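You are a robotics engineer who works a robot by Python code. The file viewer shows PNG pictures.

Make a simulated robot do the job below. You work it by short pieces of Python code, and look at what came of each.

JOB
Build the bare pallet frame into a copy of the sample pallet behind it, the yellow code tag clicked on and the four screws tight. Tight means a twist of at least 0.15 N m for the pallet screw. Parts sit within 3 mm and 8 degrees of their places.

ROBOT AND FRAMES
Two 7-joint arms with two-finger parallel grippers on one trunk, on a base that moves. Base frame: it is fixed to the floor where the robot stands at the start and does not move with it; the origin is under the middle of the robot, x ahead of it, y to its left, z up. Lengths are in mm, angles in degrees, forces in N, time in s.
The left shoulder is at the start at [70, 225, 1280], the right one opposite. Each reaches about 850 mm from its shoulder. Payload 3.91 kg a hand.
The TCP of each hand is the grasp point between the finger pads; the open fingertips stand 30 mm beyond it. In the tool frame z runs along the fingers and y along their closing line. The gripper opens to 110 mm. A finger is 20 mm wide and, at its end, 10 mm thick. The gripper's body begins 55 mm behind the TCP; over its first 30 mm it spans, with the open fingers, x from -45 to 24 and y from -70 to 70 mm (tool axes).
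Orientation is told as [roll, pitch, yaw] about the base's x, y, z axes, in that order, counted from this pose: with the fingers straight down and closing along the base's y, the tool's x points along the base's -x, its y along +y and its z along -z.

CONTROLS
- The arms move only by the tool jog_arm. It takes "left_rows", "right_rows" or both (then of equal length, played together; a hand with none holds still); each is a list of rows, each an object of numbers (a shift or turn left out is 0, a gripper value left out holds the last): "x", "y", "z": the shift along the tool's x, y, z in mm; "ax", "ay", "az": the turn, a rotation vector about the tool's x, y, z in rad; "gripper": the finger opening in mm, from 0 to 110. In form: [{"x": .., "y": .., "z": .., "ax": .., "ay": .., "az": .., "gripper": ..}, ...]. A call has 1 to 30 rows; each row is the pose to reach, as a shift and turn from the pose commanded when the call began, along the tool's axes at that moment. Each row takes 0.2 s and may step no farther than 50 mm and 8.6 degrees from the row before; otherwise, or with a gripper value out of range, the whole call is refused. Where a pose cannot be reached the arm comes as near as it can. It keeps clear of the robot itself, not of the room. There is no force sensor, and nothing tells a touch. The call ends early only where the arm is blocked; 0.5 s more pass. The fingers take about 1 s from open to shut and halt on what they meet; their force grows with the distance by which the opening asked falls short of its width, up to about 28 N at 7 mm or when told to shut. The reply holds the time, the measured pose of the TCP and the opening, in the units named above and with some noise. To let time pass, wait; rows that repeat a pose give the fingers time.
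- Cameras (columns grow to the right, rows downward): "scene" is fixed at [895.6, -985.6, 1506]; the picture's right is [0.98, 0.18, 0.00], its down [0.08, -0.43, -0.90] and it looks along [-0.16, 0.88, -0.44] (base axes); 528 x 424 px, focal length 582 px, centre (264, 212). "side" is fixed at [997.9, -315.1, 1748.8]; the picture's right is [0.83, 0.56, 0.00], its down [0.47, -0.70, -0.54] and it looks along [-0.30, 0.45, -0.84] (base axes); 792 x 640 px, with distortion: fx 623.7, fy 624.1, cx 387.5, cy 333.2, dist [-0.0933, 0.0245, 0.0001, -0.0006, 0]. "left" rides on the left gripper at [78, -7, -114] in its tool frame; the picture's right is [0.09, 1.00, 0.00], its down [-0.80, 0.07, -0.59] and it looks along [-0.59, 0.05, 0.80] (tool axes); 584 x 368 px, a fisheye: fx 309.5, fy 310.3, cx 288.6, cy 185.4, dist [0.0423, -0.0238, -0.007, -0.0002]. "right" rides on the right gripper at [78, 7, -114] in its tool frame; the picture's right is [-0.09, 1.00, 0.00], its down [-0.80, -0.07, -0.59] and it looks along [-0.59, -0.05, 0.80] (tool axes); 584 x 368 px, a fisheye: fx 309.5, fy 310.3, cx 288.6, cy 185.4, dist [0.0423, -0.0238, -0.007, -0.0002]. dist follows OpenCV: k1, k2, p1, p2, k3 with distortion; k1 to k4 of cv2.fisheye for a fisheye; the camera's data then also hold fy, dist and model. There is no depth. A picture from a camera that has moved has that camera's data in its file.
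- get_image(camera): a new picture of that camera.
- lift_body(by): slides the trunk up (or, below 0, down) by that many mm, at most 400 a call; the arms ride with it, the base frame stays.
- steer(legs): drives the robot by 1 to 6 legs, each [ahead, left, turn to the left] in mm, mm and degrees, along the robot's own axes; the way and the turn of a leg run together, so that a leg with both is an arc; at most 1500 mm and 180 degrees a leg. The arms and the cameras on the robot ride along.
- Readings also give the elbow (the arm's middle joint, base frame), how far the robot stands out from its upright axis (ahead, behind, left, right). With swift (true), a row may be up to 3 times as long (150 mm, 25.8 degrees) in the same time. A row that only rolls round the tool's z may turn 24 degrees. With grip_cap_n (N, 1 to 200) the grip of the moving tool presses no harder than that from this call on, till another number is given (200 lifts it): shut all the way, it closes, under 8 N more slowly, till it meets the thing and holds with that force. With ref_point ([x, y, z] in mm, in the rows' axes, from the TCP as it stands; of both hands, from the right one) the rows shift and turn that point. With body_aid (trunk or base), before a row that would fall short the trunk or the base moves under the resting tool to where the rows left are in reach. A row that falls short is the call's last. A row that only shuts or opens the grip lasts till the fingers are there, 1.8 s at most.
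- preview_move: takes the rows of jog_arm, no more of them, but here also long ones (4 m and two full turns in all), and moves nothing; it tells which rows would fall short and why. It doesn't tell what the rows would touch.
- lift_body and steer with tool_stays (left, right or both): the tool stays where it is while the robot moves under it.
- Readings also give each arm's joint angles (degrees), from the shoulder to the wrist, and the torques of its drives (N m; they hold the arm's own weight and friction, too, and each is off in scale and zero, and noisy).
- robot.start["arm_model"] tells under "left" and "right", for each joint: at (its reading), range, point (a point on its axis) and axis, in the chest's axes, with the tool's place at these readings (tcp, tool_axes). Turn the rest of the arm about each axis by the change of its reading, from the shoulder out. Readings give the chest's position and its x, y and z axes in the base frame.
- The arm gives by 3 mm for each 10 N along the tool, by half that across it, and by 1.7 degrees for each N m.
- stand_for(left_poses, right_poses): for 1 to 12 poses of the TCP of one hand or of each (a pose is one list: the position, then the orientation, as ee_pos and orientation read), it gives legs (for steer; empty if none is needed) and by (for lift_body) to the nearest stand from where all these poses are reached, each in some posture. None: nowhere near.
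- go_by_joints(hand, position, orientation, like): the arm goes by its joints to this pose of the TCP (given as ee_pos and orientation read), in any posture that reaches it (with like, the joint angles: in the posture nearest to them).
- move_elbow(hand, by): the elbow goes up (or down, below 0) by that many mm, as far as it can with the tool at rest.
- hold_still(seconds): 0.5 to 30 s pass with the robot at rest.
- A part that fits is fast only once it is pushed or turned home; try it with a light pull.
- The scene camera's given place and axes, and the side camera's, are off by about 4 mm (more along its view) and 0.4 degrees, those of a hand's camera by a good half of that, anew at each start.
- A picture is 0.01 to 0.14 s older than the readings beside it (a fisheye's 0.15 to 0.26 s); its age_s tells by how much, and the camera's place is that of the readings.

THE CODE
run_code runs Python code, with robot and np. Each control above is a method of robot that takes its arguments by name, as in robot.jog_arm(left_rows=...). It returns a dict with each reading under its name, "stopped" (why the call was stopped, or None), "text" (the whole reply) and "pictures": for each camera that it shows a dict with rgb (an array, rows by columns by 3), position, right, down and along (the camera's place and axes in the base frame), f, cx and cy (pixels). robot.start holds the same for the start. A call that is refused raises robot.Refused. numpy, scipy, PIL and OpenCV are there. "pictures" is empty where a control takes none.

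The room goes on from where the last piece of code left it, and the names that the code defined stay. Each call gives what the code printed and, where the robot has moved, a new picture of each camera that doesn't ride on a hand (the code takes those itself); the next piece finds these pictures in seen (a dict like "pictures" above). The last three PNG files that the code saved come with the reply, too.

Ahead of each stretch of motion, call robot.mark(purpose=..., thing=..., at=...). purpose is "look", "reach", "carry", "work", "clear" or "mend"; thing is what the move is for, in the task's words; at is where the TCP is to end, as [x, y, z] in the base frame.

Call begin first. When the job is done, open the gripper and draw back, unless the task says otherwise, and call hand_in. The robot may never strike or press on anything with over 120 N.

Request:
begin()

```text
The code runs in /workdir/runs/start0.
time_s: 0.0
left_ee_pos: [524.9, 217.2, 1105.6]
left_orientation: [0.0, 0.0, 0.0]
left_width: 109.8
left_joint angles: [117.7, 38.1, -113.6, 91.0, -83.8, 21.2, 139.6]
left_joint torques: [17.01, -1.2, 8.43, -3.29, 0.09, -0.06, -0.12]
left_elbow: [292.5, 394.4, 1388.8]
right_ee_pos: [502.9, -157.8, 1106.1]
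right_orientation: [0.1, 0.1, 0.0]
right_width: 110.3
right_joint angles: [116.5, 33.6, -109.1, 96.1, -83.8, 21.1, 149.9]
right_joint torques: [16.61, -0.69, 9.07, -2.56, -0.04, -0.05, -0.2]
right_elbow: [306.2, -374.9, 1388.7]
trunk travel left (down, up): [-775.0, 165.0]
robot x, y, heading: [-1.3, -1.1, 0.0]
stands out: [578.0, 265.0, 474.0, 450.0]
chest position: [5.6, -0.2, 1279.3]
chest axes: [[1.0, 0.0, -0.0046], [0.0, 1.0, -0.0002], [0.0046, 0.0002, 1.0]]
at 0 s; pictures: scene, side
```

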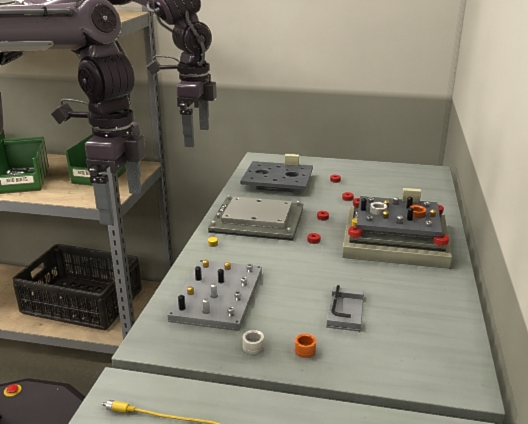

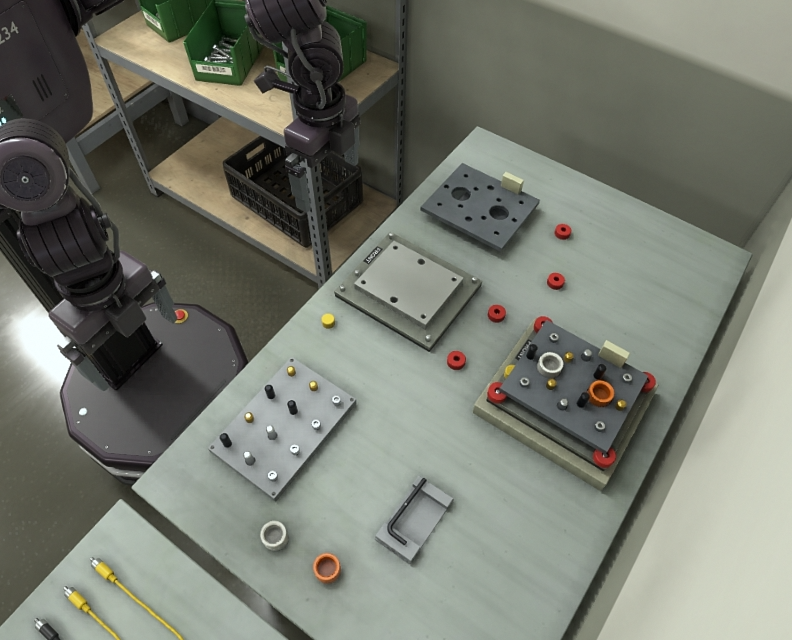

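```python
import cv2, json
from PIL import Image
print(robot.start.keys())
print(robot.start['text'])
print(robot.start['arm_model'])
P={}
for c in ['scene','side','left','right']:
    r=robot.get_image(camera=c)
    p=r['pictures'][c]; P[c]=p
    print(c,{k:v for k,v in p.items() if k!='rgb'})
def save(img,name,box=None,s=1):
    if box is not None:
        img=img[box[1]:box[3],box[0]:box[2]]
    im=Image.fromarray(img)
    if s!=1: im=im.resize((int(im.width*s),int(im.height*s)),Image.BICUBIC)
    im.save(name)
save(P['side']['rgb'],'a.png',(460,290,680,500),5)
save(P['left']['rgb'],'l.png',None,2)
save(P['right']['rgb'],'r.png',None,2)
```

```text
dict_keys(['stopped', 'text', 'time_s', 'left_ee_pos', 'left_orientation', 'left_width', 'left_joint angles', 'left_joint torques', 'left_elbow', 'right_ee_pos', 'right_orientation', 'right_width', 'right_joint angles', 'right_joint torques', 'right_elbow', 'trunk travel left (down, up)', 'robot x, y, heading', 'stands out', 'chest position', 'chest axes', 'pictures', 'arm_model'])
time_s: 0.0
left_ee_pos: [524.9, 217.2, 1105.6]
left_orientation: [0.0, 0.0, 0.0]
left_width: 109.8
left_joint angles: [117.7, 38.1, -113.6, 91.0, -83.8, 21.2, 139.6]
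left_joint torques: [17.01, -1.2, 8.43, -3.29, 0.09, -0.06, -0.12]
left_elbow: [292.5, 394.4, 1388.8]
right_ee_pos: [502.9, -157.8, 1106.1]
right_orientation: [0.1, 0.1, 0.0]
right_width: 110.3
right_joint angles: [116.5, 33.6, -109.1, 96.1, -83.8, 21.1, 149.9]
right_joint torques: [16.61, -0.69, 9.07, -2.56, -0.04, -0.05, -0.2]
right_elbow: [306.2, -374.9, 1388.7]
trunk travel left (down, up): [-775.0, 165.0]
robot x, y, heading: [-1.3, -1.1, 0.0]
stands out: [578.0, 265.0, 474.0, 450.0]
chest position: [5.6, -0.2, 1279.3]
chest axes: [[1.0, 0.0, -0.0046], [0.0, 1.0, -0.0002], [0.0046, 0.0002, 1.0]]
{'left': {'at': [117.75, 38.11, -113.62, 91.03, -83.79, 21.19, 139.62], 'range': [[-66.0, 170.0], [-23.0, 147.0], [-147.0, 147.0], [2.0, 144.0], [-84.0, 84.0], [-115.0, 115.0], [-172.0, 172.0]], 'point': [[64.1, 154.7, 0.5], [64.1, 224.7, 0.6], [126.6, 280.2, 33.8], [286.2, 395.4, 109.7], [492.6, 198.9, 90.0], [513.9, 216.5, 20.2], [514.4, 216.5, -34.7]], 'axis': [[0.0, -1.0, -0.0002], [-0.4697, -0.0002, 0.8828], [-0.6946, -0.6171, -0.3697], [0.212, 0.3155, -0.9249], [-0.7069, -0.604, -0.368], [-0.6479, 0.7617, -0.0056], [-0.009, -0.0003, 1.0]], 'slides': [False, False, False, False, False, False, False], 'tcp': [515.6, 216.5, -169.7], 'tool_axes': [[-1.0, 0.0, -0.009], [0.0, 1.0, 0.0003], [0.009, 0.0003, -1.0]]}, 'right': {'at': [116.53, 33.64, -109.14, 96.1, -83.77, 21.12, 149.95], 'range': [[-66.0, 170.0], [-23.0, 147.0], [-147.0, 147.0], [2.0, 144.0], [-84.0, 84.0], [-115.0, 115.0], [-172.0, 172.0]], 'point': [[64.1, -155.3, 0.5], [64.1, -225.3, 0.4], [130.9, -275.2, 34.2], [299.3, -375.8, 111.9], [467.2, -145.5, 91.8], [491.2, -159.0, 22.1], [491.6, -158.9, -32.9]], 'axis': [[0.0, -1.0, -0.0002], [0.4508, 0.0002, -0.8926], [0.7431, -0.5541, 0.3752], [-0.2637, 0.2727, 0.9252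], [0.8042, -0.4674, 0.367], [0.5008, 0.8655, 0.0049], [0.0088, 0.0006, -1.0]], 'slides': [False, False, False, False, False, False, False], 'tcp': [492.8, -158.9, -167.9], 'tool_axes': [[-1.0, 0.0001, -0.0088], [0.0001, 1.0, 0.0006], [0.0088, 0.0006, -1.0]]}}
scene {'position': array([ 895.6, -985.6, 1506. ]), 'right': array([0.9842, 0.1771, 0.    ]), 'down': array([ 0.0776, -0.4315, -0.8987]), 'along': array([-0.1591,  0.8845, -0.4385]), 'f': 582.5, 'cx': 264.0, 'cy': 212.0, 'age_s': 0.055}
side {'position': array([ 997.9, -315.1, 1748.8]), 'right': array([0.8286, 0.5599, 0.    ]), 'down': array([ 0.4709, -0.6969, -0.5408]), 'along': array([-0.3028,  0.4481, -0.8411]), 'f': 623.7, 'cx': 387.5, 'cy': 333.2, 'fy': 624.1, 'dist': array([-0.0933,  0.0245,  0.0001, -0.0006,  0.    ]), 'model': 'radial', 'age_s': 0.048}
left {'position': array([ 448.6,  210.1, 1218.4]), 'right': array([-8.690e-02,  9.962e-01,  6.000e-04]), 'down': array([0.801 , 0.0695, 0.5945]), 'along': array([ 0.5922,  0.0522, -0.8041]), 'f': 309.5, 'cx': 288.6, 'cy': 185.4, 'fy': 310.3, 'dist': array([ 0.0423, -0.0238, -0.007 , -0.0002]), 'model': 'fisheye', 'age_s': 0.174}
right {'position': array([ 426.5, -152.8, 1221.7]), 'right': array([ 8.810e-02,  9.961e-01, -2.000e-04]), 'down': array([ 0.8013, -0.0707,  0.5942]), 'along': array([ 0.5918, -0.0526, -0.8043]), 'f': 309.5, 'cx': 288.6, 'cy': 185.4, 'fy': 310.3, 'dist': array([ 0.0423, -0.0238, -0.007 , -0.0002]), 'model': 'fisheye', 'age_s': 0.24}
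at 0 s; pictures: a.png, l.png, r.png
```

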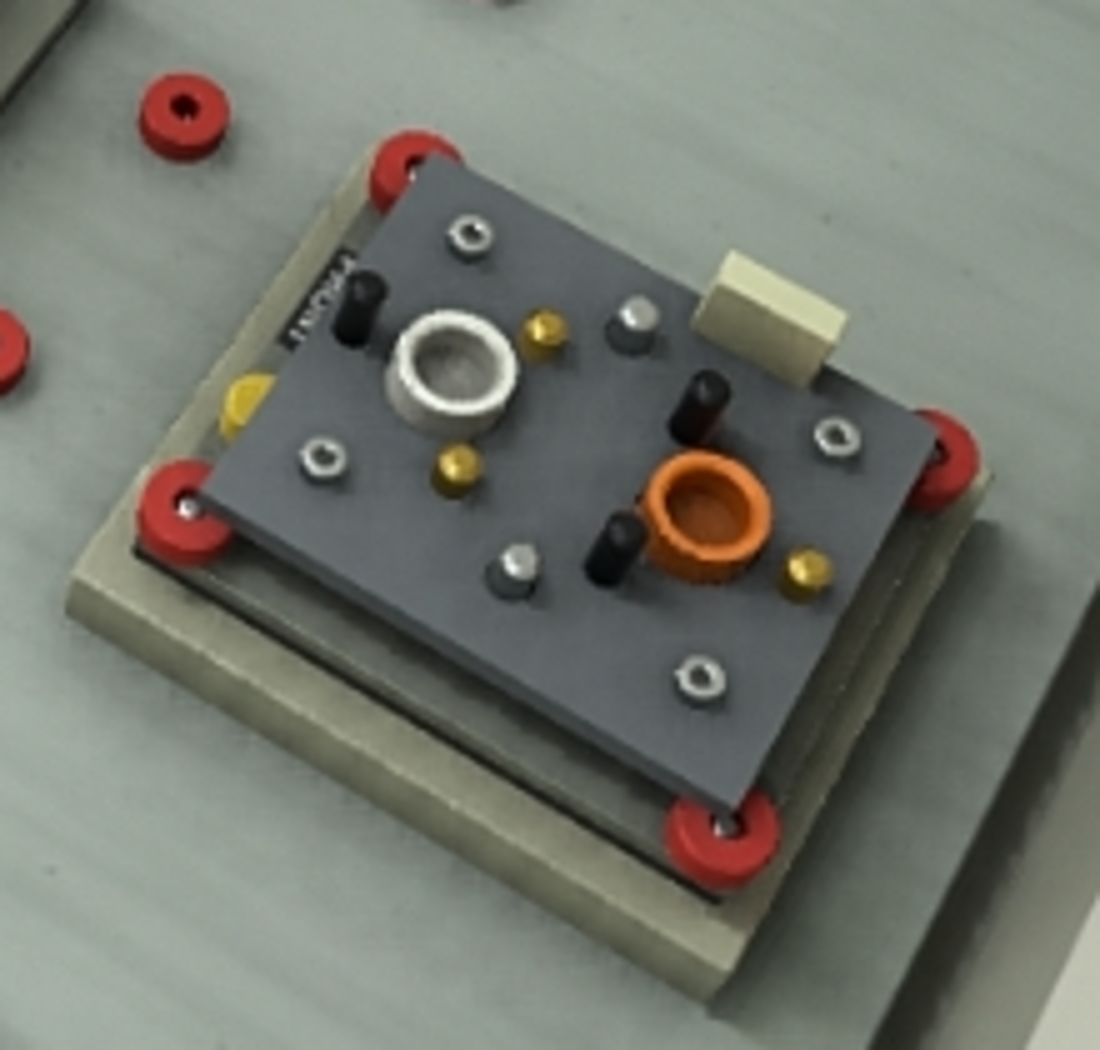

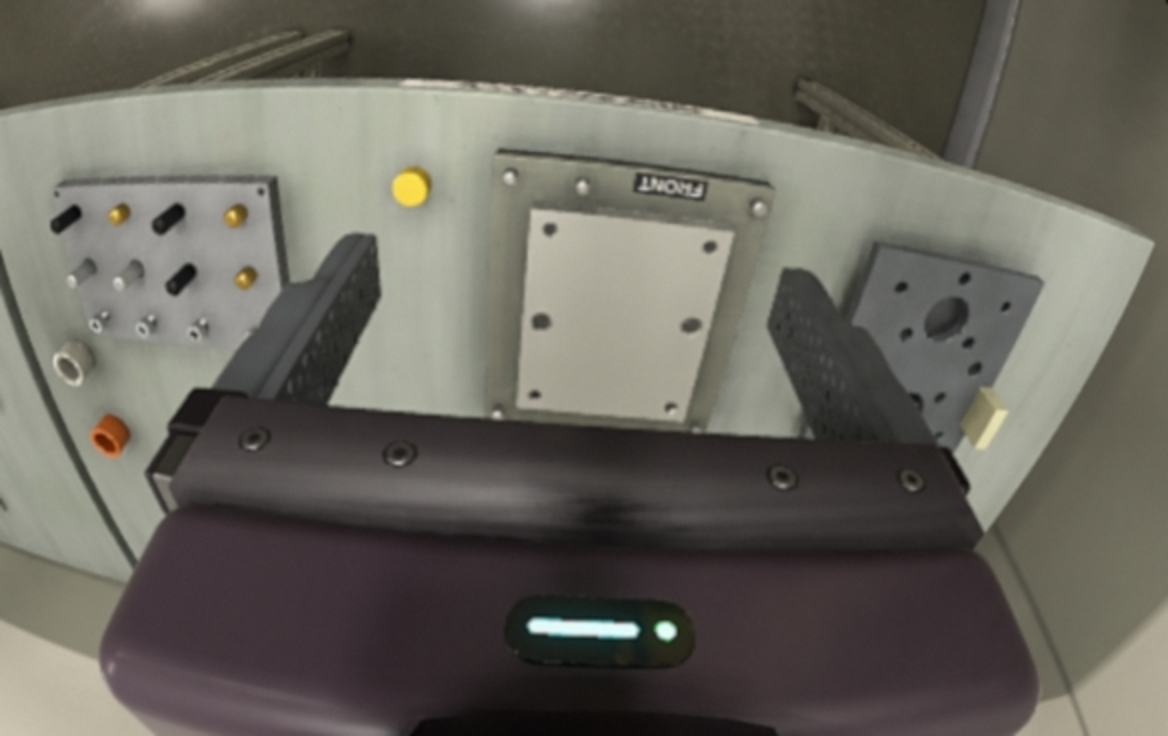

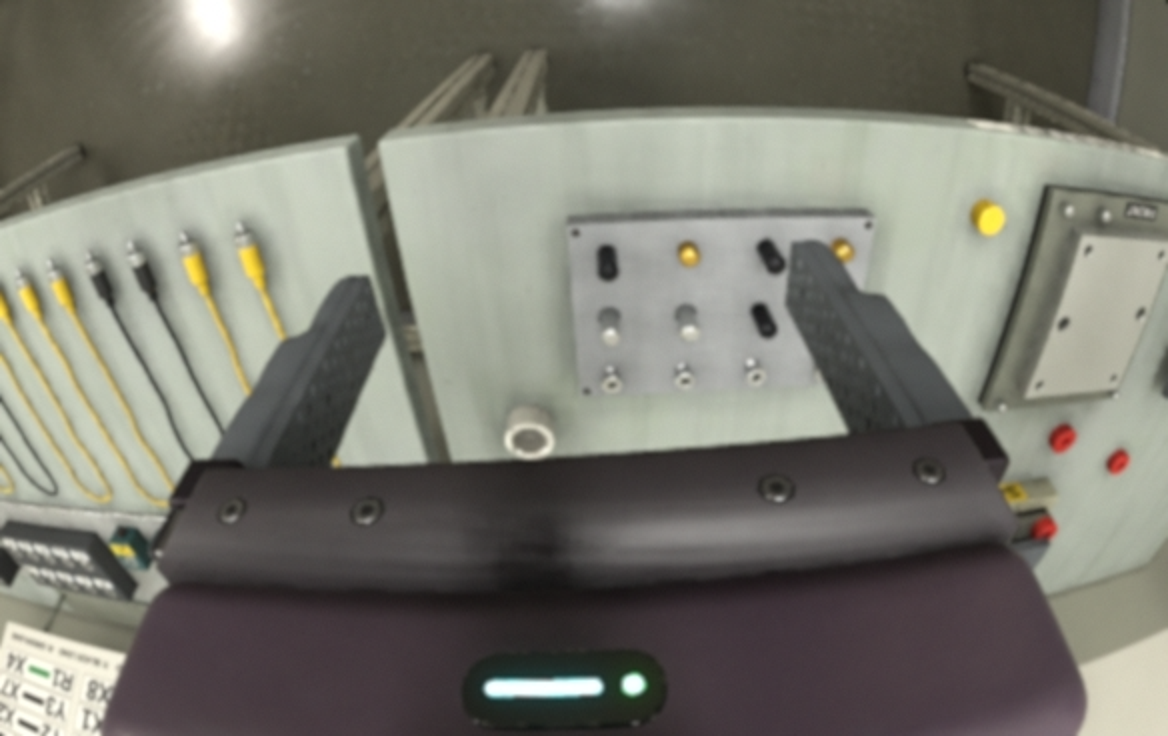

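```python
def grab(c,n=4):
    ps=[robot.get_image(camera=c)['pictures'][c] for i in range(n)]
    p=dict(ps[-1])
    p['rgb']=np.clip(np.mean([q['rgb'].astype(float) for q in ps],0)+.5,0,255).astype(np.uint8)
    for k in ['position','right','down','along']:
        p[k]=np.mean([q[k] for q in ps],0)
    p['name']=c
    return p
P0={c:grab(c,8) for c in ['scene','side','left','right']}
save(P0['side']['rgb'],'a.png',(310,150,590,380),4)
save(P0['side']['rgb'],'b.png',(195,345,465,595),4)
save(P0['scene']['rgb'],'c.png',(150,140,470,370),4)
```

```text
at 0 s; pictures: a.png, b.png, c.png
```

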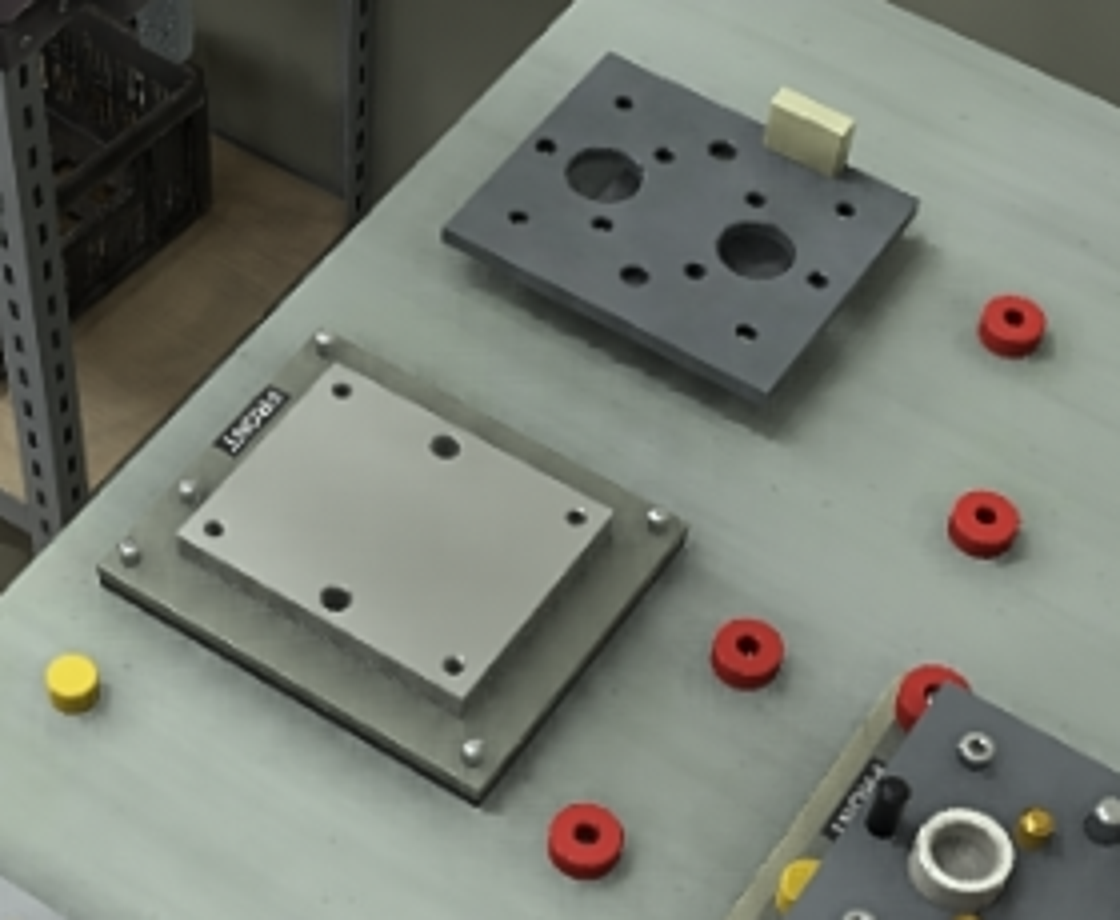

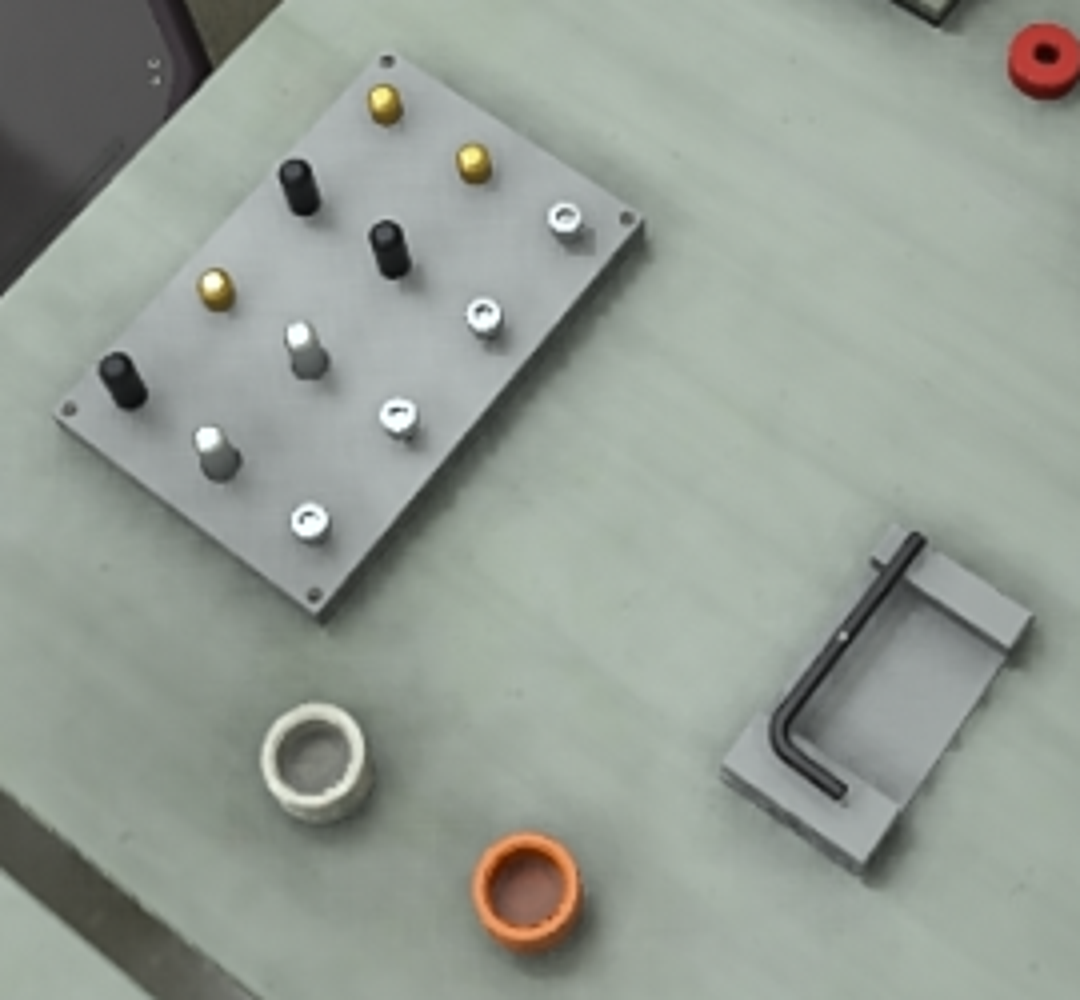

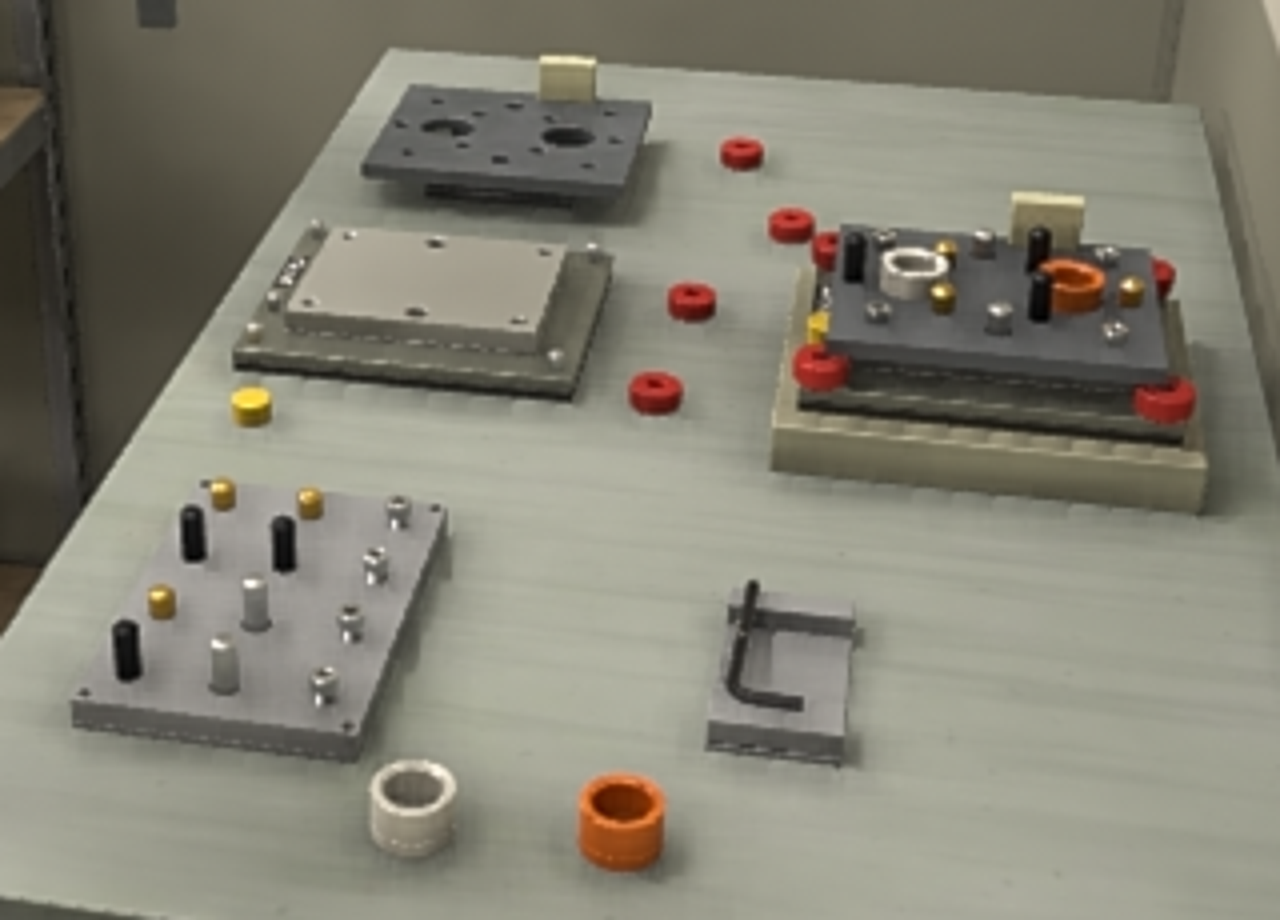

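```python
from scipy.spatial.transform import Rotation as Rot
from scipy.optimize import least_squares
np.set_printoptions(precision=2,suppress=True,linewidth=160)
def camR(p):
    R=np.array([p['right'],p['down'],p['along']],float)  # rows
    U,S,Vt=np.linalg.svd(R); return U@Vt
def proj(p,X):
    X=np.atleast_2d(np.array(X,float))
    Q=(X-p['position'])@camR(p).T
    m=p.get('model'); fx=p['f']; fy=p.get('fy',fx)
    if m=='fisheye':
        r=np.hypot(Q[:,0],Q[:,1]); th=np.arctan2(r,Q[:,2]); k=p['dist']
        td=th*(1+k[0]*th**2+k[1]*th**4+k[2]*th**6+k[3]*th**8)
        x=td*Q[:,0]/np.maximum(r,1e-9); y=td*Q[:,1]/np.maximum(r,1e-9)
    else:
        x=Q[:,0]/Q[:,2]; y=Q[:,1]/Q[:,2]
        if m=='radial':
            k1,k2,p1,p2,k3=p['dist']; r2=x*x+y*y; g=1+k1*r2+k2*r2**2+k3*r2**3
            x,y=x*g+2*p1*x*y+p2*(r2+2*x*x), y*g+p1*(r2+2*y*y)+2*p2*x*y
    return np.stack([fx*x+p['cx'],fy*y+p['cy']],1)
def ray(p,uv):
    uv=np.atleast_2d(np.array(uv,float)); m=p.get('model'); fx=p['f']; fy=p.get('fy',fx)
    x=(uv[:,0]-p['cx'])/fx; y=(uv[:,1]-p['cy'])/fy
    if m=='fisheye':
        td=np.hypot(x,y); th=td.copy(); k=p['dist']
        for i in range(30): th=td/(1+k[0]*th**2+k[1]*th**4+k[2]*th**6+k[3]*th**8)
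        s=np.sin(th)/np.maximum(td,1e-9); d=np.stack([x*s,y*s,np.cos(th)],1)
    else:
        if m=='radial':
            k1,k2,p1,p2,k3=p['dist']; x0,y0=x.copy(),y.copy()
            for i in range(20):
                r2=x*x+y*y; g=1+k1*r2+k2*r2**2+k3*r2**3
                x,y=(x0-2*p1*x*y-p2*(r2+2*x*x))/g,(y0-p1*(r2+2*y*y)-2*p2*x*y)/g
        d=np.stack([x,y,np.ones_like(x)],1); d/=np.linalg.norm(d,axis=1)[:,None]
    return d@camR(p)
def onz(p,uv,z):
    d=ray(p,uv); t=(z-p['position'][2])/d[:,2]; return p['position']+d*t[:,None]
def tri(obs):
    A=np.zeros((3,3)); b=np.zeros(3)
    for p,uv in obs:
        d=ray(p,uv)[0]; M=np.eye(3)-np.outer(d,d); A+=M; b+=M@p['position']
    X=np.linalg.solve(A,b)
    return X,[ (proj(p,X)[0]-np.array(uv)).round(1) for p,uv in obs]
# crop coordinate -> pixel (edge convention: pixel i spans i..i+1)
def cp(box,s,u,v): return (box[0]+u/s,box[1]+v/s)
A=lambda u,v:cp((310,150),4,u,v); B=lambda u,v:cp((195,345),4,u,v); C=lambda u,v:cp((150,140),4,u,v); H=lambda u,v:(u/2,v/2)
S,N,L,Rr=P0['side'],P0['scene'],P0['left'],P0['right']
for nm,ob in {
 'h_fr':[(S,A(213,528)),(N,C(308,303)),(L,H(550,229)),(Rr,H(1088,250))],
 'h_fl':[(S,A(341,390)),(N,C(350,236)),(L,H(710,246))],
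 'h_br':[(S,A(453,665)),(N,C(519,320)),(L,H(535,394)),(Rr,H(1040,385))],
 'h_bl':[(S,A(576,517)),(N,C(545,252)),(L,H(671,408))],
 'd_r':[(S,A(336,598)),(N,C(416,311)),(L,H(541,321)),(Rr,H(1063,324))],
 'd_l':[(S,A(444,446)),(N,C(436,243)),(L,H(691,325))],
 'tag':[(S,A(72,676)),(N,C(251,399)),(L,H(409,188)),(Rr,H(990,218))],
 'rack_fr':[(S,B(69,409)),(N,C(84,692)),(Rr,H(575,233))],
 'rack_fl':[(S,B(387,62)),(N,C(205,484)),(L,H(261,191))],
 'rack_br':[(S,B(314,595)),(N,C(347,727)),(Rr,H(587,390))],
 'pl1':[(S,A(518,217)),(N,C(408,153)),(L,H(901,287))],
 'pl2':[(S,A(624,102)),(N,C(437,101)),(L,H(1005,306))],
 }.items():
    print(nm,*tri(ob))
save(L['rgb'],'a.png',(180,50,420,240),5)
save(Rr['rgb'],'b.png',(240,90,460,240),5)
save(L['rgb'],'c.png',(400,100,560,240),6)
```

```text
h_fr [593.04 206.61 892.7 ] [array([-0.9, -1.7]), array([0.2, 1.9]), array([-0.7,  2.1]), array([1.1, 0.1])]
h_fl [595.75 301.75 893.53] [array([-1. , -1.7]), array([-0.4,  1.6]), array([0.6, 3.3])]
h_br [717.15 204.8  891.76] [array([-0.7, -1.7]), array([-0.6,  2.5]), array([-0. ,  3.5]), array([ 0.9, -0.1])]
h_bl [719.56 300.   892.74] [array([-0.9, -1.9]), array([-0.2,  2. ]), array([0.4, 2.8])]
d_r [657.29 205.48 892.3 ] [array([-1. , -1.7]), array([-0.1,  2.4]), array([-0.3,  3.2]), array([ 1.3, -0. ])]
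d_l [651.   300.7  893.23] [array([-1.1, -1.8]), array([-0.2,  1.8]), array([0.5, 3.1])]
tag [579.82 120.44 873.  ] [array([-0.9, -1.6]), array([-0. ,  2.2]), array([-0.8,  1.7]), array([1.8, 0.7])]
rack_fr [ 578.36 -166.41  880.01] [array([-1.4, -1.3]), array([0.2, 1.4]), array([1. , 1.6])]
rack_fl [581.44  23.18 876.19] [array([-0. , -2.6]), array([0.3, 1.8]), array([-1.2,  1.1])]
rack_br [ 699.73 -168.86  878.01] [array([-1. , -1.3]), array([-0. ,  1.6]), array([0.9, 1.6])]
pl1 [606.48 435.8  895.  ] [array([-1.2, -1.2]), array([-0.2,  1.6]), array([1. , 3.1])]
pl2 [608.96 530.79 895.39] [array([-1.4, -0.9]), array([-0. ,  1.7]), array([1.5, 3.2])]
at 0 s; pictures: a.png, b.png, c.png
```

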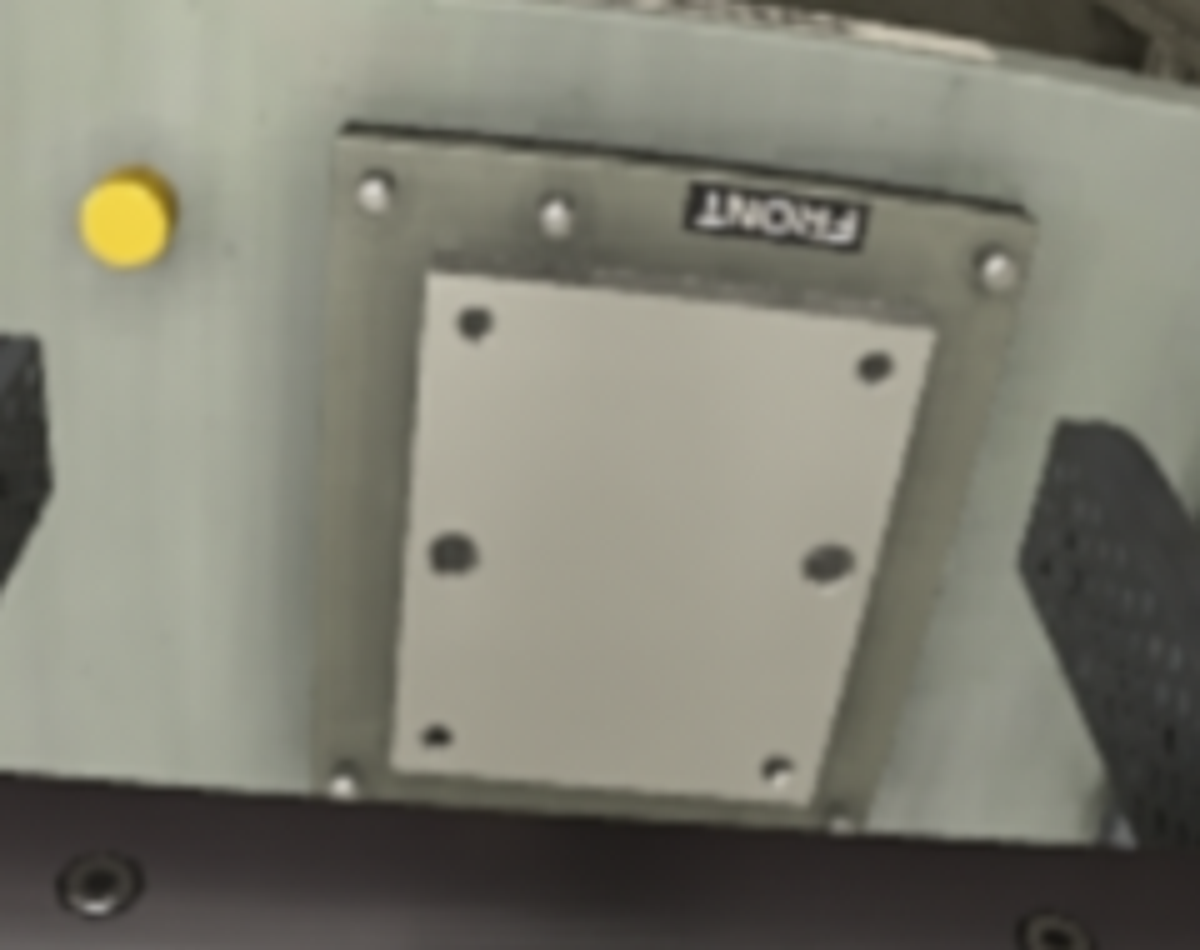

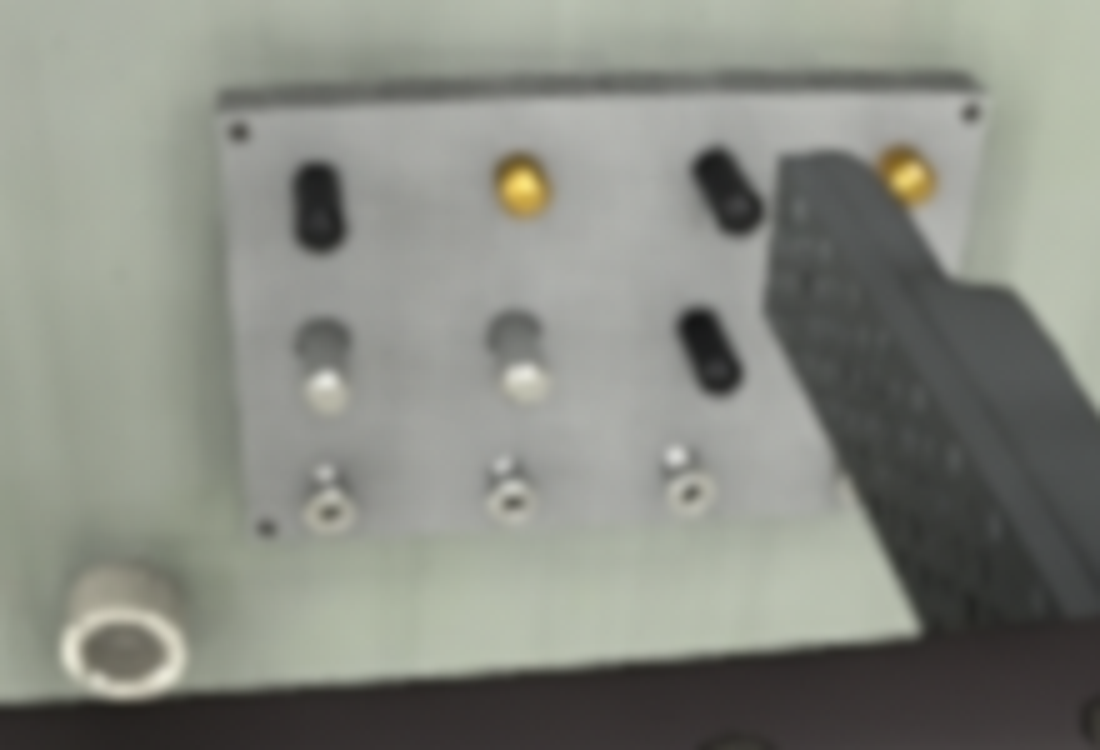

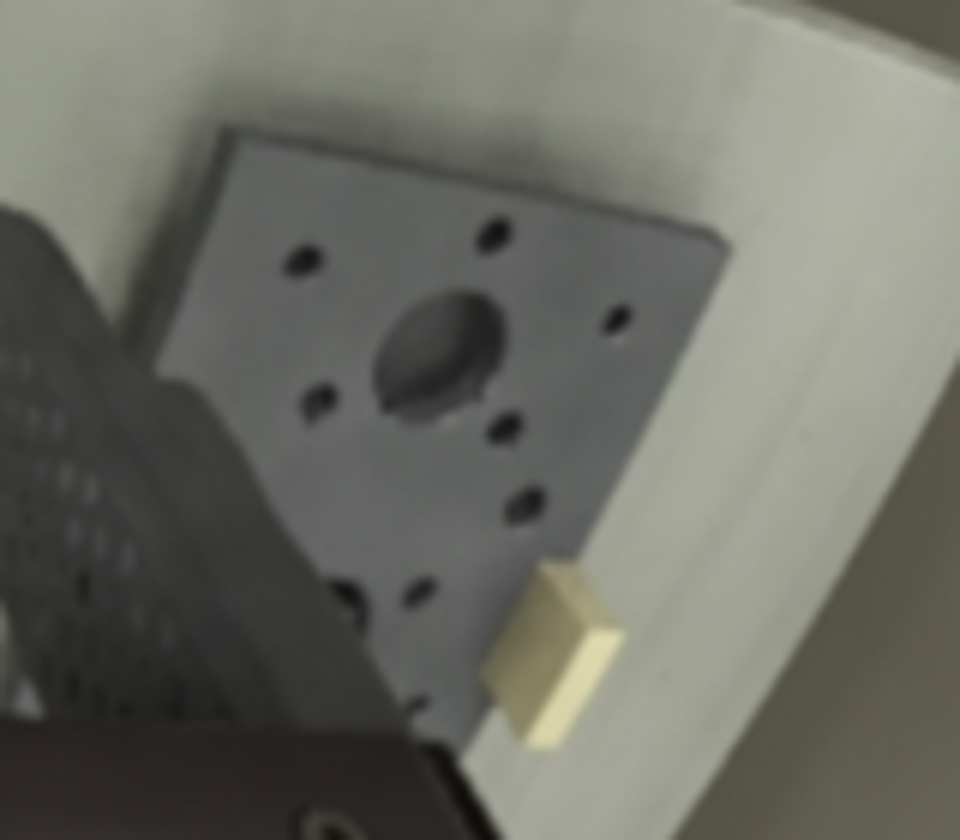

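```python
import time
rs=[robot.get_image(camera='left') for i in range(10)]
print(rs[0]['text'])
for k in ['left_ee_pos','left_orientation','left_width','left_joint angles','left_joint torques','time_s']:
    if k in rs[0]:
        a=np.array([r[k] for r in rs]); print(k,a.mean(0),a.std(0))
for k in ['position','along']:
    a=np.array([r['pictures']['left'][k] for r in rs]); print(k,a.mean(0),a.std(0)*100)
from scipy.ndimage import map_coordinates
def samp(p,X,order=3):
    uv=proj(p,X.reshape(-1,3))-0.5
    out=np.stack([map_coordinates(p['rgb'][...,c].astype(float),[uv[:,1],uv[:,0]],order=order,mode='nearest') for c in range(3)],-1)
    return out.reshape(X.shape[:-1]+(3,))
def topview(p,x0,x1,y0,y1,z,s=4,grid=10,gain=1):
    # picture: up = +x, left = +y
    xs=x1-(np.arange(int((x1-x0)*s))+.5)/s; ys=y1-(np.arange(int((y1-y0)*s))+.5)/s
    X=np.stack(list(np.meshgrid(xs,ys,indexing='ij'))+[np.full((len(xs),len(ys)),z)],-1)
    im=np.clip(samp(p,X)*gain,0,255).astype(np.uint8).copy()
    if grid:
        for x in np.arange(np.ceil(x0/grid)*grid,x1,grid):
            v=int((x1-x)*s); cv2.line(im,(0,v),(8,v),(0,0,255),1); cv2.putText(im,'%d'%x,(10,v+4),0,.4,(0,0,255),1)
        for y in np.arange(np.ceil(y0/grid)*grid,y1,grid):
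            u=int((y1-y)*s); cv2.line(im,(u,0),(u,8),(0,0,255),1); cv2.putText(im,'%d'%y,(u-12,20),0,.4,(0,0,255),1)
    return im
save(topview(S,560,790,380,600,895,4.5,20,1.3),'a.png')
save(topview(S,830,1090,130,390,925,4,20,1.3),'b.png')
save(np.vstack([np.array(Image.fromarray(N['rgb'][145:200,230:330]).resize((1200,660),Image.BICUBIC)),np.array(Image.fromarray(N['rgb'][180:270,335:460]).resize((1200,864),Image.BICUBIC))]),'c.png')
```

```text
taken
position [ 448.6  210.1 1218.4] [0. 0. 0.]
along [ 0.59  0.05 -0.8 ] [0. 0. 0.]
at 0 s; pictures: a.png, b.png, c.png
```

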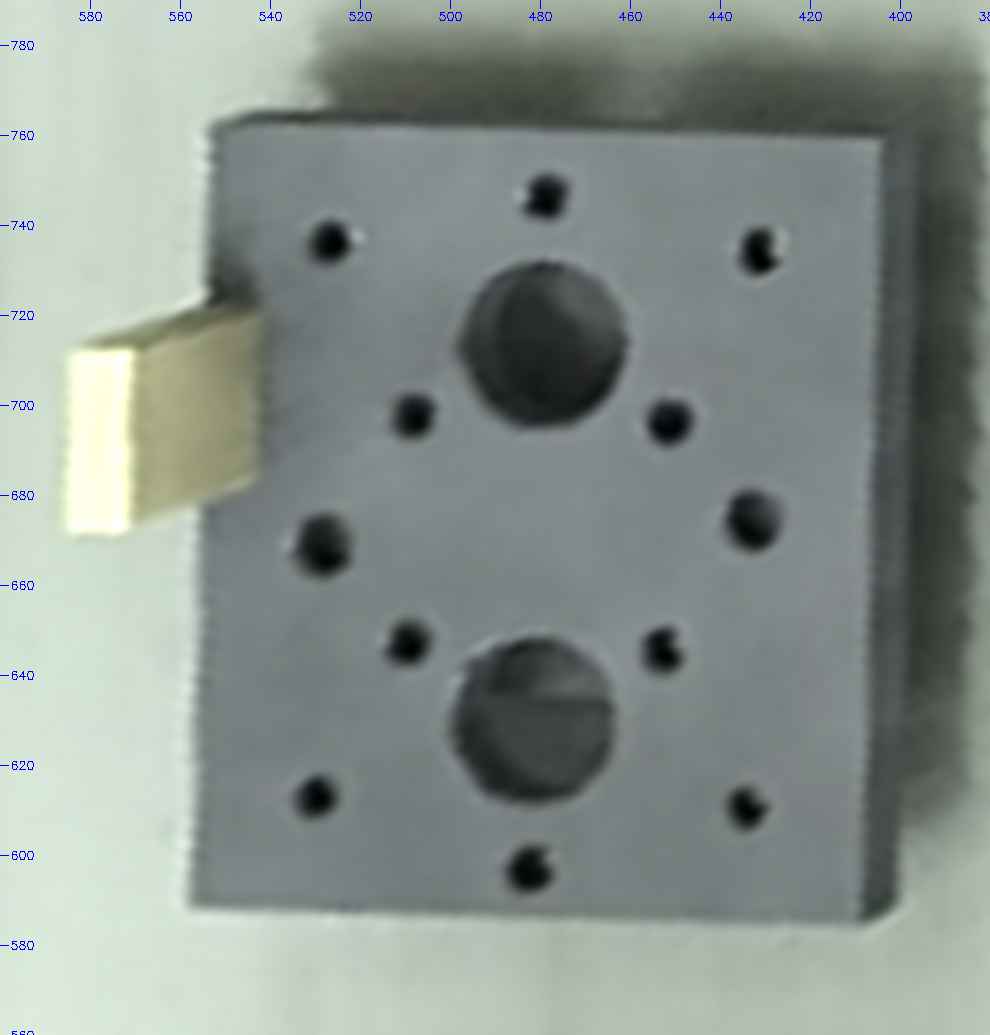

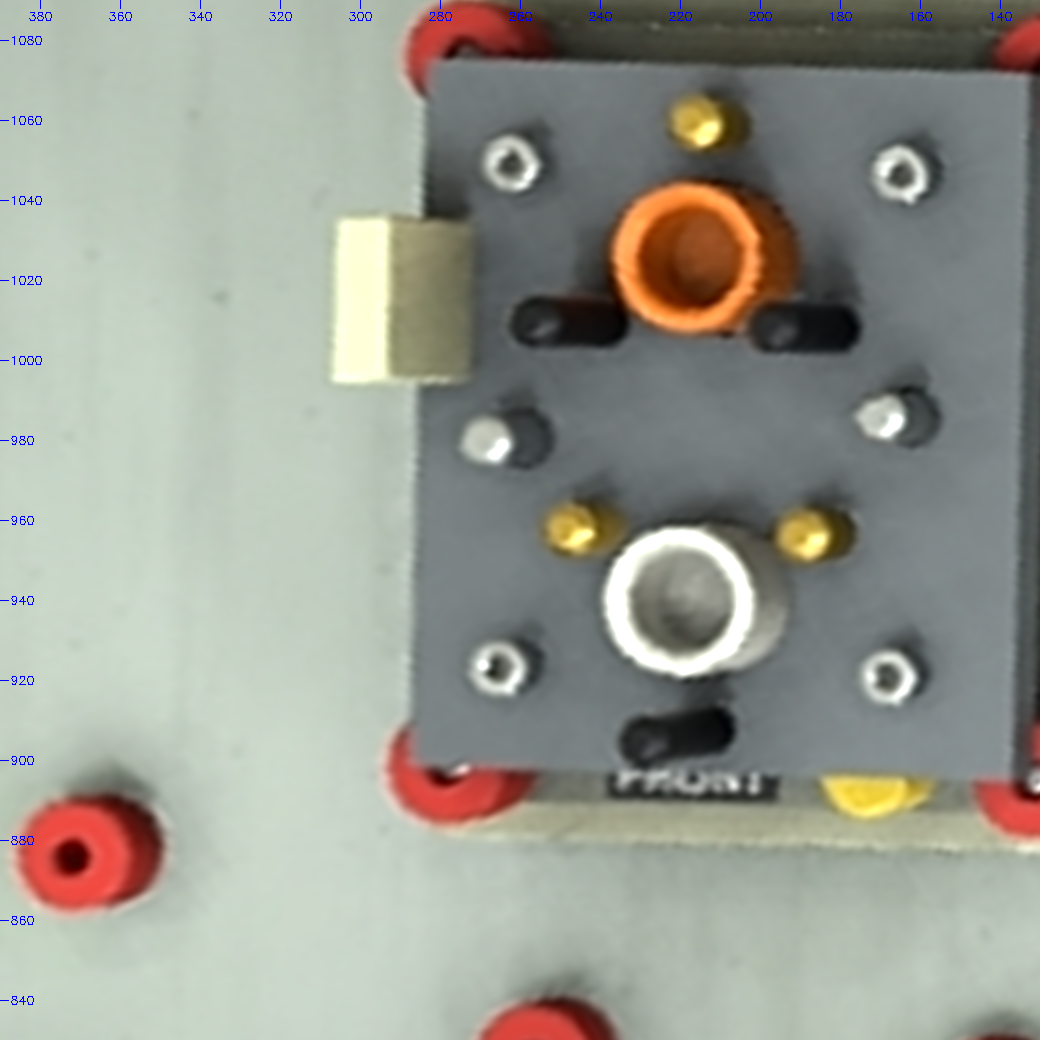

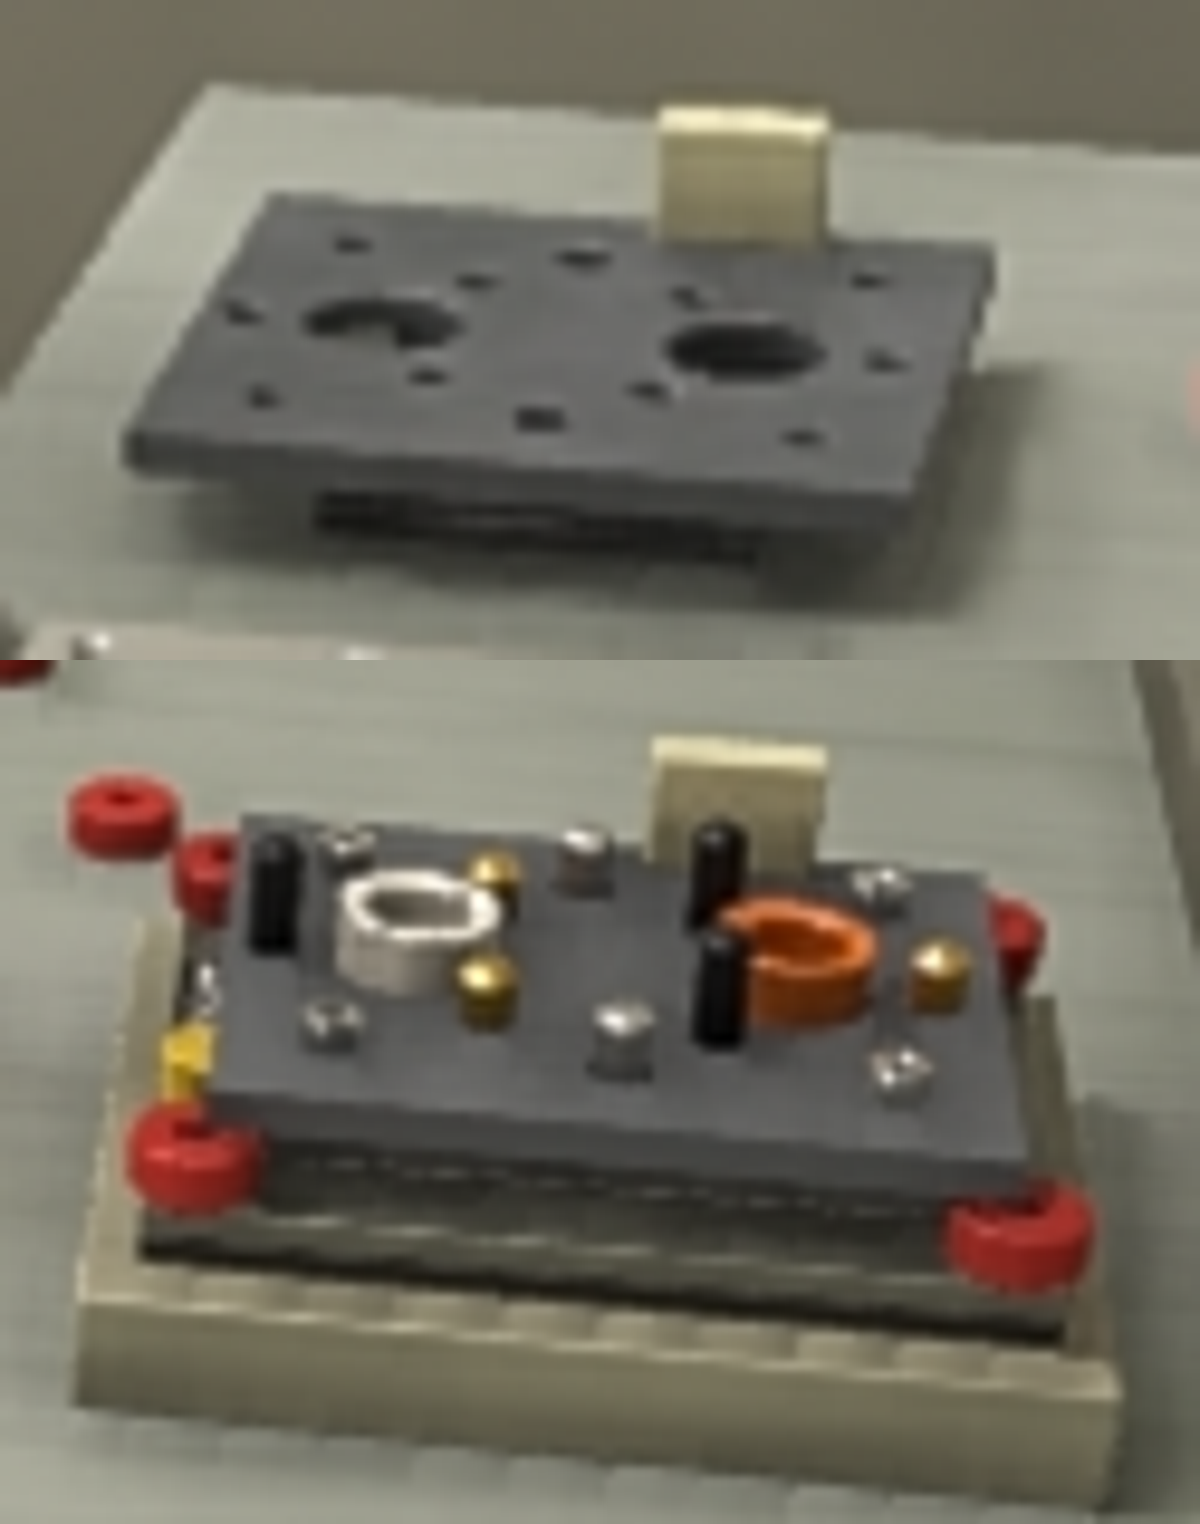

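```python
def gray_at(p,X,chan=None):
    v=samp(p,X)
    if chan is None: return v.mean(-1)
    return v@np.array(chan,float)
def fitcirc(p,c,r,z,sign=1,chan=None,w=2.5,angs=None,fixr=False,it=3,ret=False):
    # sign=+1: value rises outward (dark hole)
    c=np.array(c[:2],float); a=np.radians(np.arange(0,360,7.5) if angs is None else np.array(angs,float))
    U=np.stack([np.cos(a),np.sin(a)],1)
    for k in range(it):
        rr=np.arange(max(r-w,0.3),r+w+1e-6,0.1)
        XY=c+U[:,None,:]*rr[None,:,None]
        g=gray_at(p,np.concatenate([XY,np.full(XY.shape[:2]+(1,),z)],-1),chan)
        d=np.gradient(g,axis=1)*sign
        i=d.argmax(1); m=d.max(1); ok=(i>0)&(i<len(rr)-1)&(m>0.25*np.median(m))
        E=c+U*rr[i][:,None]
        if ok.sum()<5: return (np.r_[c,z],r,9.9)+((E,) if ret else ())
        f=lambda q:(np.linalg.norm(E[ok]-q[:2],axis=1)-(r if fixr else q[2]))
        s=least_squares(f,np.r_[c,r],loss='soft_l1',f_scale=0.2)
        c=s.x[:2]; r=r if fixr else s.x[2]
    out=(np.r_[c,z],r,float(np.median(np.abs(s.fun))))
    return out+((E[ok],) if ret else ())
obs0=[]
def addobs(name,p,uv,r,z,**k):
    c=onz(p,uv,z)[0]; X,rr,e=fitcirc(p,c,r,z,**k); u=proj(p,X)[0]
    obs0.append((name,p['name'],u)); print(name,p['name'],X,round(rr,2),round(e,2),(u-uv).round(1))
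for nm,r,z,ob in [
 ('h_fr',4,892,[(S,A(213,528)),(N,C(308,303)),(L,H(550,229)),(Rr,H(1088,250))]),
 ('h_fl',4,892,[(S,A(341,390)),(N,C(350,236)),(L,H(710,246))]),
 ('h_br',4,892,[(S,A(453,665)),(N,C(519,320)),(L,H(535,394)),(Rr,H(1040,385))]),
 ('h_bl',4,892,[(S,A(576,517)),(N,C(545,252)),(L,H(671,408))]),
 ('d_r',6,892,[(S,A(336,598)),(N,C(416,311)),(L,H(541,321)),(Rr,H(1063,324))]),
 ('d_l',6,892,[(S,A(444,446)),(N,C(436,243)),(L,H(691,325))]),
 ('rack_fr',2.5,878,[(S,B(69,409)),(N,C(84,692)),(Rr,H(575,233))]),
 ('rack_fl',2.5,878,[(S,B(387,62)),(L,H(261,191)),(Rr,cp((240,90),5,970,113))]),
 ('rack_br',2.5,878,[(S,B(314,595)),(N,C(347,727)),(Rr,H(587,390))]),
 ('rack_bl',2.5,878,[(S,B(627,218)),(N,C(436,509))]),
 ('p_fr',4.5,895,[(S,A(518,217)),(N,C(408,153)),(L,H(901,287))]),
 ('p_fl',4.5,895,[(S,A(624,102)),(N,C(437,101)),(L,H(1005,306))]),
 ('p_f',5,895,[(S,A(545,146)),(N,C(401,124)),(L,H(965,278))]),
 ('p_dl',6,895,[(S,A(721,150)),(N,C(514,106)),(L,H(975,368))]),
 ('p_Bf',18,895,[(S,A(604,175)),(N,C(447,127)),(L,H(947,319))]),
 ('p_Bb',18,895,[(S,A(756,250)),(N,C(568,137))]),
 ]:
    for p,uv in ob: addobs(nm,p,np.array(uv),r,z,w=3.5 if p is N else 2.5)
```

```text
h_fr side [596.57 204.6  892.  ] 4.07 0.18 [0.2 0.3]
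h_fr scene [589.73 217.67 892.  ] 3.29 0.41 [-0.1 -0. ]
h_fr left [590.89 207.2  892.  ] 3.71 0.19 [0.  0.2]
h_fr right [593.12 205.01 892.  ] 3.03 0.2 [ 0.2 -0.1]
h_fl side [599.14 300.44 892.  ] 4.16 0.12 [0.2 0.2]
h_fl scene [592.34 313.32 892.  ] 2.87 0.52 [-0.7  0.2]
h_fl left [592.93 300.85 892.  ] 3.77 0.11 [0.  0.5]
h_br side [720.54 201.66 892.  ] 4.03 0.2 [0.1 0.5]
h_br scene [717.21 216.28 892.  ] 5.11 0.21 [0.2 0.3]
h_br left [711.24 204.58 892.  ] 3.29 0.19 [-0.   0.2]
h_br right [716.87 201.56 892.  ] 3.41 0.2 [-0.4  0.1]
h_bl side [723.13 297.31 892.  ] 3.77 0.15 [0.  0.3]
h_bl scene [718.62 310.84 892.  ] 3.86 0.19 [0.1 0.4]
h_bl left [715.45 298.98 892.  ] 4.39 0.1 [0.2 0.2]
d_r side [660.87 202.99 892.  ] 6.33 0.3 [-0.1  0.3]
d_r scene [655.23 216.36 892.  ] 5.38 0.29 [-0.1  0.4]
d_r left [653.19 205.84 892.  ] 5.84 0.2 [0.2 0.3]
d_r right [657.12 203.59 892.  ] 5.1 0.19 [ 0.4 -0.2]
d_l side [655.03 298.88 892.  ] 6.5 0.25 [0.3 0.3]
d_l scene [648.95 311.84 892.  ] 4.36 0.44 [-0.2  0.4]
d_l left [647.51 299.57 892.  ] 5.79 0.31 [0.  0.2]
rack_fr side [ 580.73 -166.54  878.  ] 2.82 0.11 [0.1 0.1]
rack_fr scene [ 576.06 -160.46  878.  ] 2.39 0.16 [0.1 0.2]
rack_fr right [ 577.14 -167.1   878.  ] 2.05 0.05 [0.4 0. ]
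rack_fl side [585.48  18.64 878.  ] 2.97 0.1 [ 0. -0.]
rack_fl left [579.69  26.   878.  ] 2.13 0.03 [-0.   0.4]
rack_fl right [581.86  18.41 878.  ] 2.1 0.1 [0.1 0.1]
rack_br side [ 702.44 -169.38  878.  ] 2.75 0.06 [ 0.2 -0. ]
rack_br scene [ 699.44 -163.61  878.  ] 2.73 0.12 [ 0.5 -0.2]
rack_br right [ 698.21 -170.18  878.  ] 2.44 0.13 [-0.2  0.8]
rack_bl side [707.25  15.89 878.  ] 2.93 0.1 [0.1 0.2]
rack_bl scene [703.25  24.48 878.  ] 2.56 0.45 [-0.1 -0.1]
p_fr side [610.34 433.89 895.  ] 3.99 0.4 [0.  0.2]
p_fr scene [604.38 446.47 895.  ] 3.26 0.61 [-0.2  0. ]
p_fr left [602.52 432.75 895.  ] 3.89 0.18 [0.1 0.2]
p_fl side [612.7  529.83 895.  ] 4.13 0.19 [-0.   0.2]
p_fl scene [607.13 543.43 895.  ] 4.67 0.35 [0.1 0.2]
p_fl left [605.09 526.68 895.  ] 3.6 0.12 [0.4 0.4]
p_f side [596.64 482.18 895.  ] 4.73 0.12 [0.2 0.1]
p_f scene [590.69 494.17 895.  ] 4.3 0.39 [0.1 0.5]
p_f left [589.57 480.02 895.  ] 4.28 0.11 [-0.2  0.5]
p_dl side [668.59 528.11 895.  ] 6.36 0.29 [0.3 0.2]
p_dl scene [663.17 544.45 895.  ] 5.91 0.23 [0.3 0.1]
p_dl left [659.78 525.25 895.  ] 5.74 0.19 [-0.1  0.6]
p_Bf side [629.83 481.26 895.  ] 18.41 0.3 [0.1 0.1]
p_Bf scene [623.01 495.06 895.  ] 17.35 0.61 [0.1 0.4]
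p_Bf left [621.33 479.07 895.  ] 17.85 0.19 [-0.1  0.1]
p_Bb side [713.49 479.06 895.  ] 18.45 0.2 [0.1 0.1]
p_Bb scene [708.16 493.61 895.  ] 17.85 0.69 [0.1 0.1]
at 0 s; pictures: none, as the robot has not moved
```

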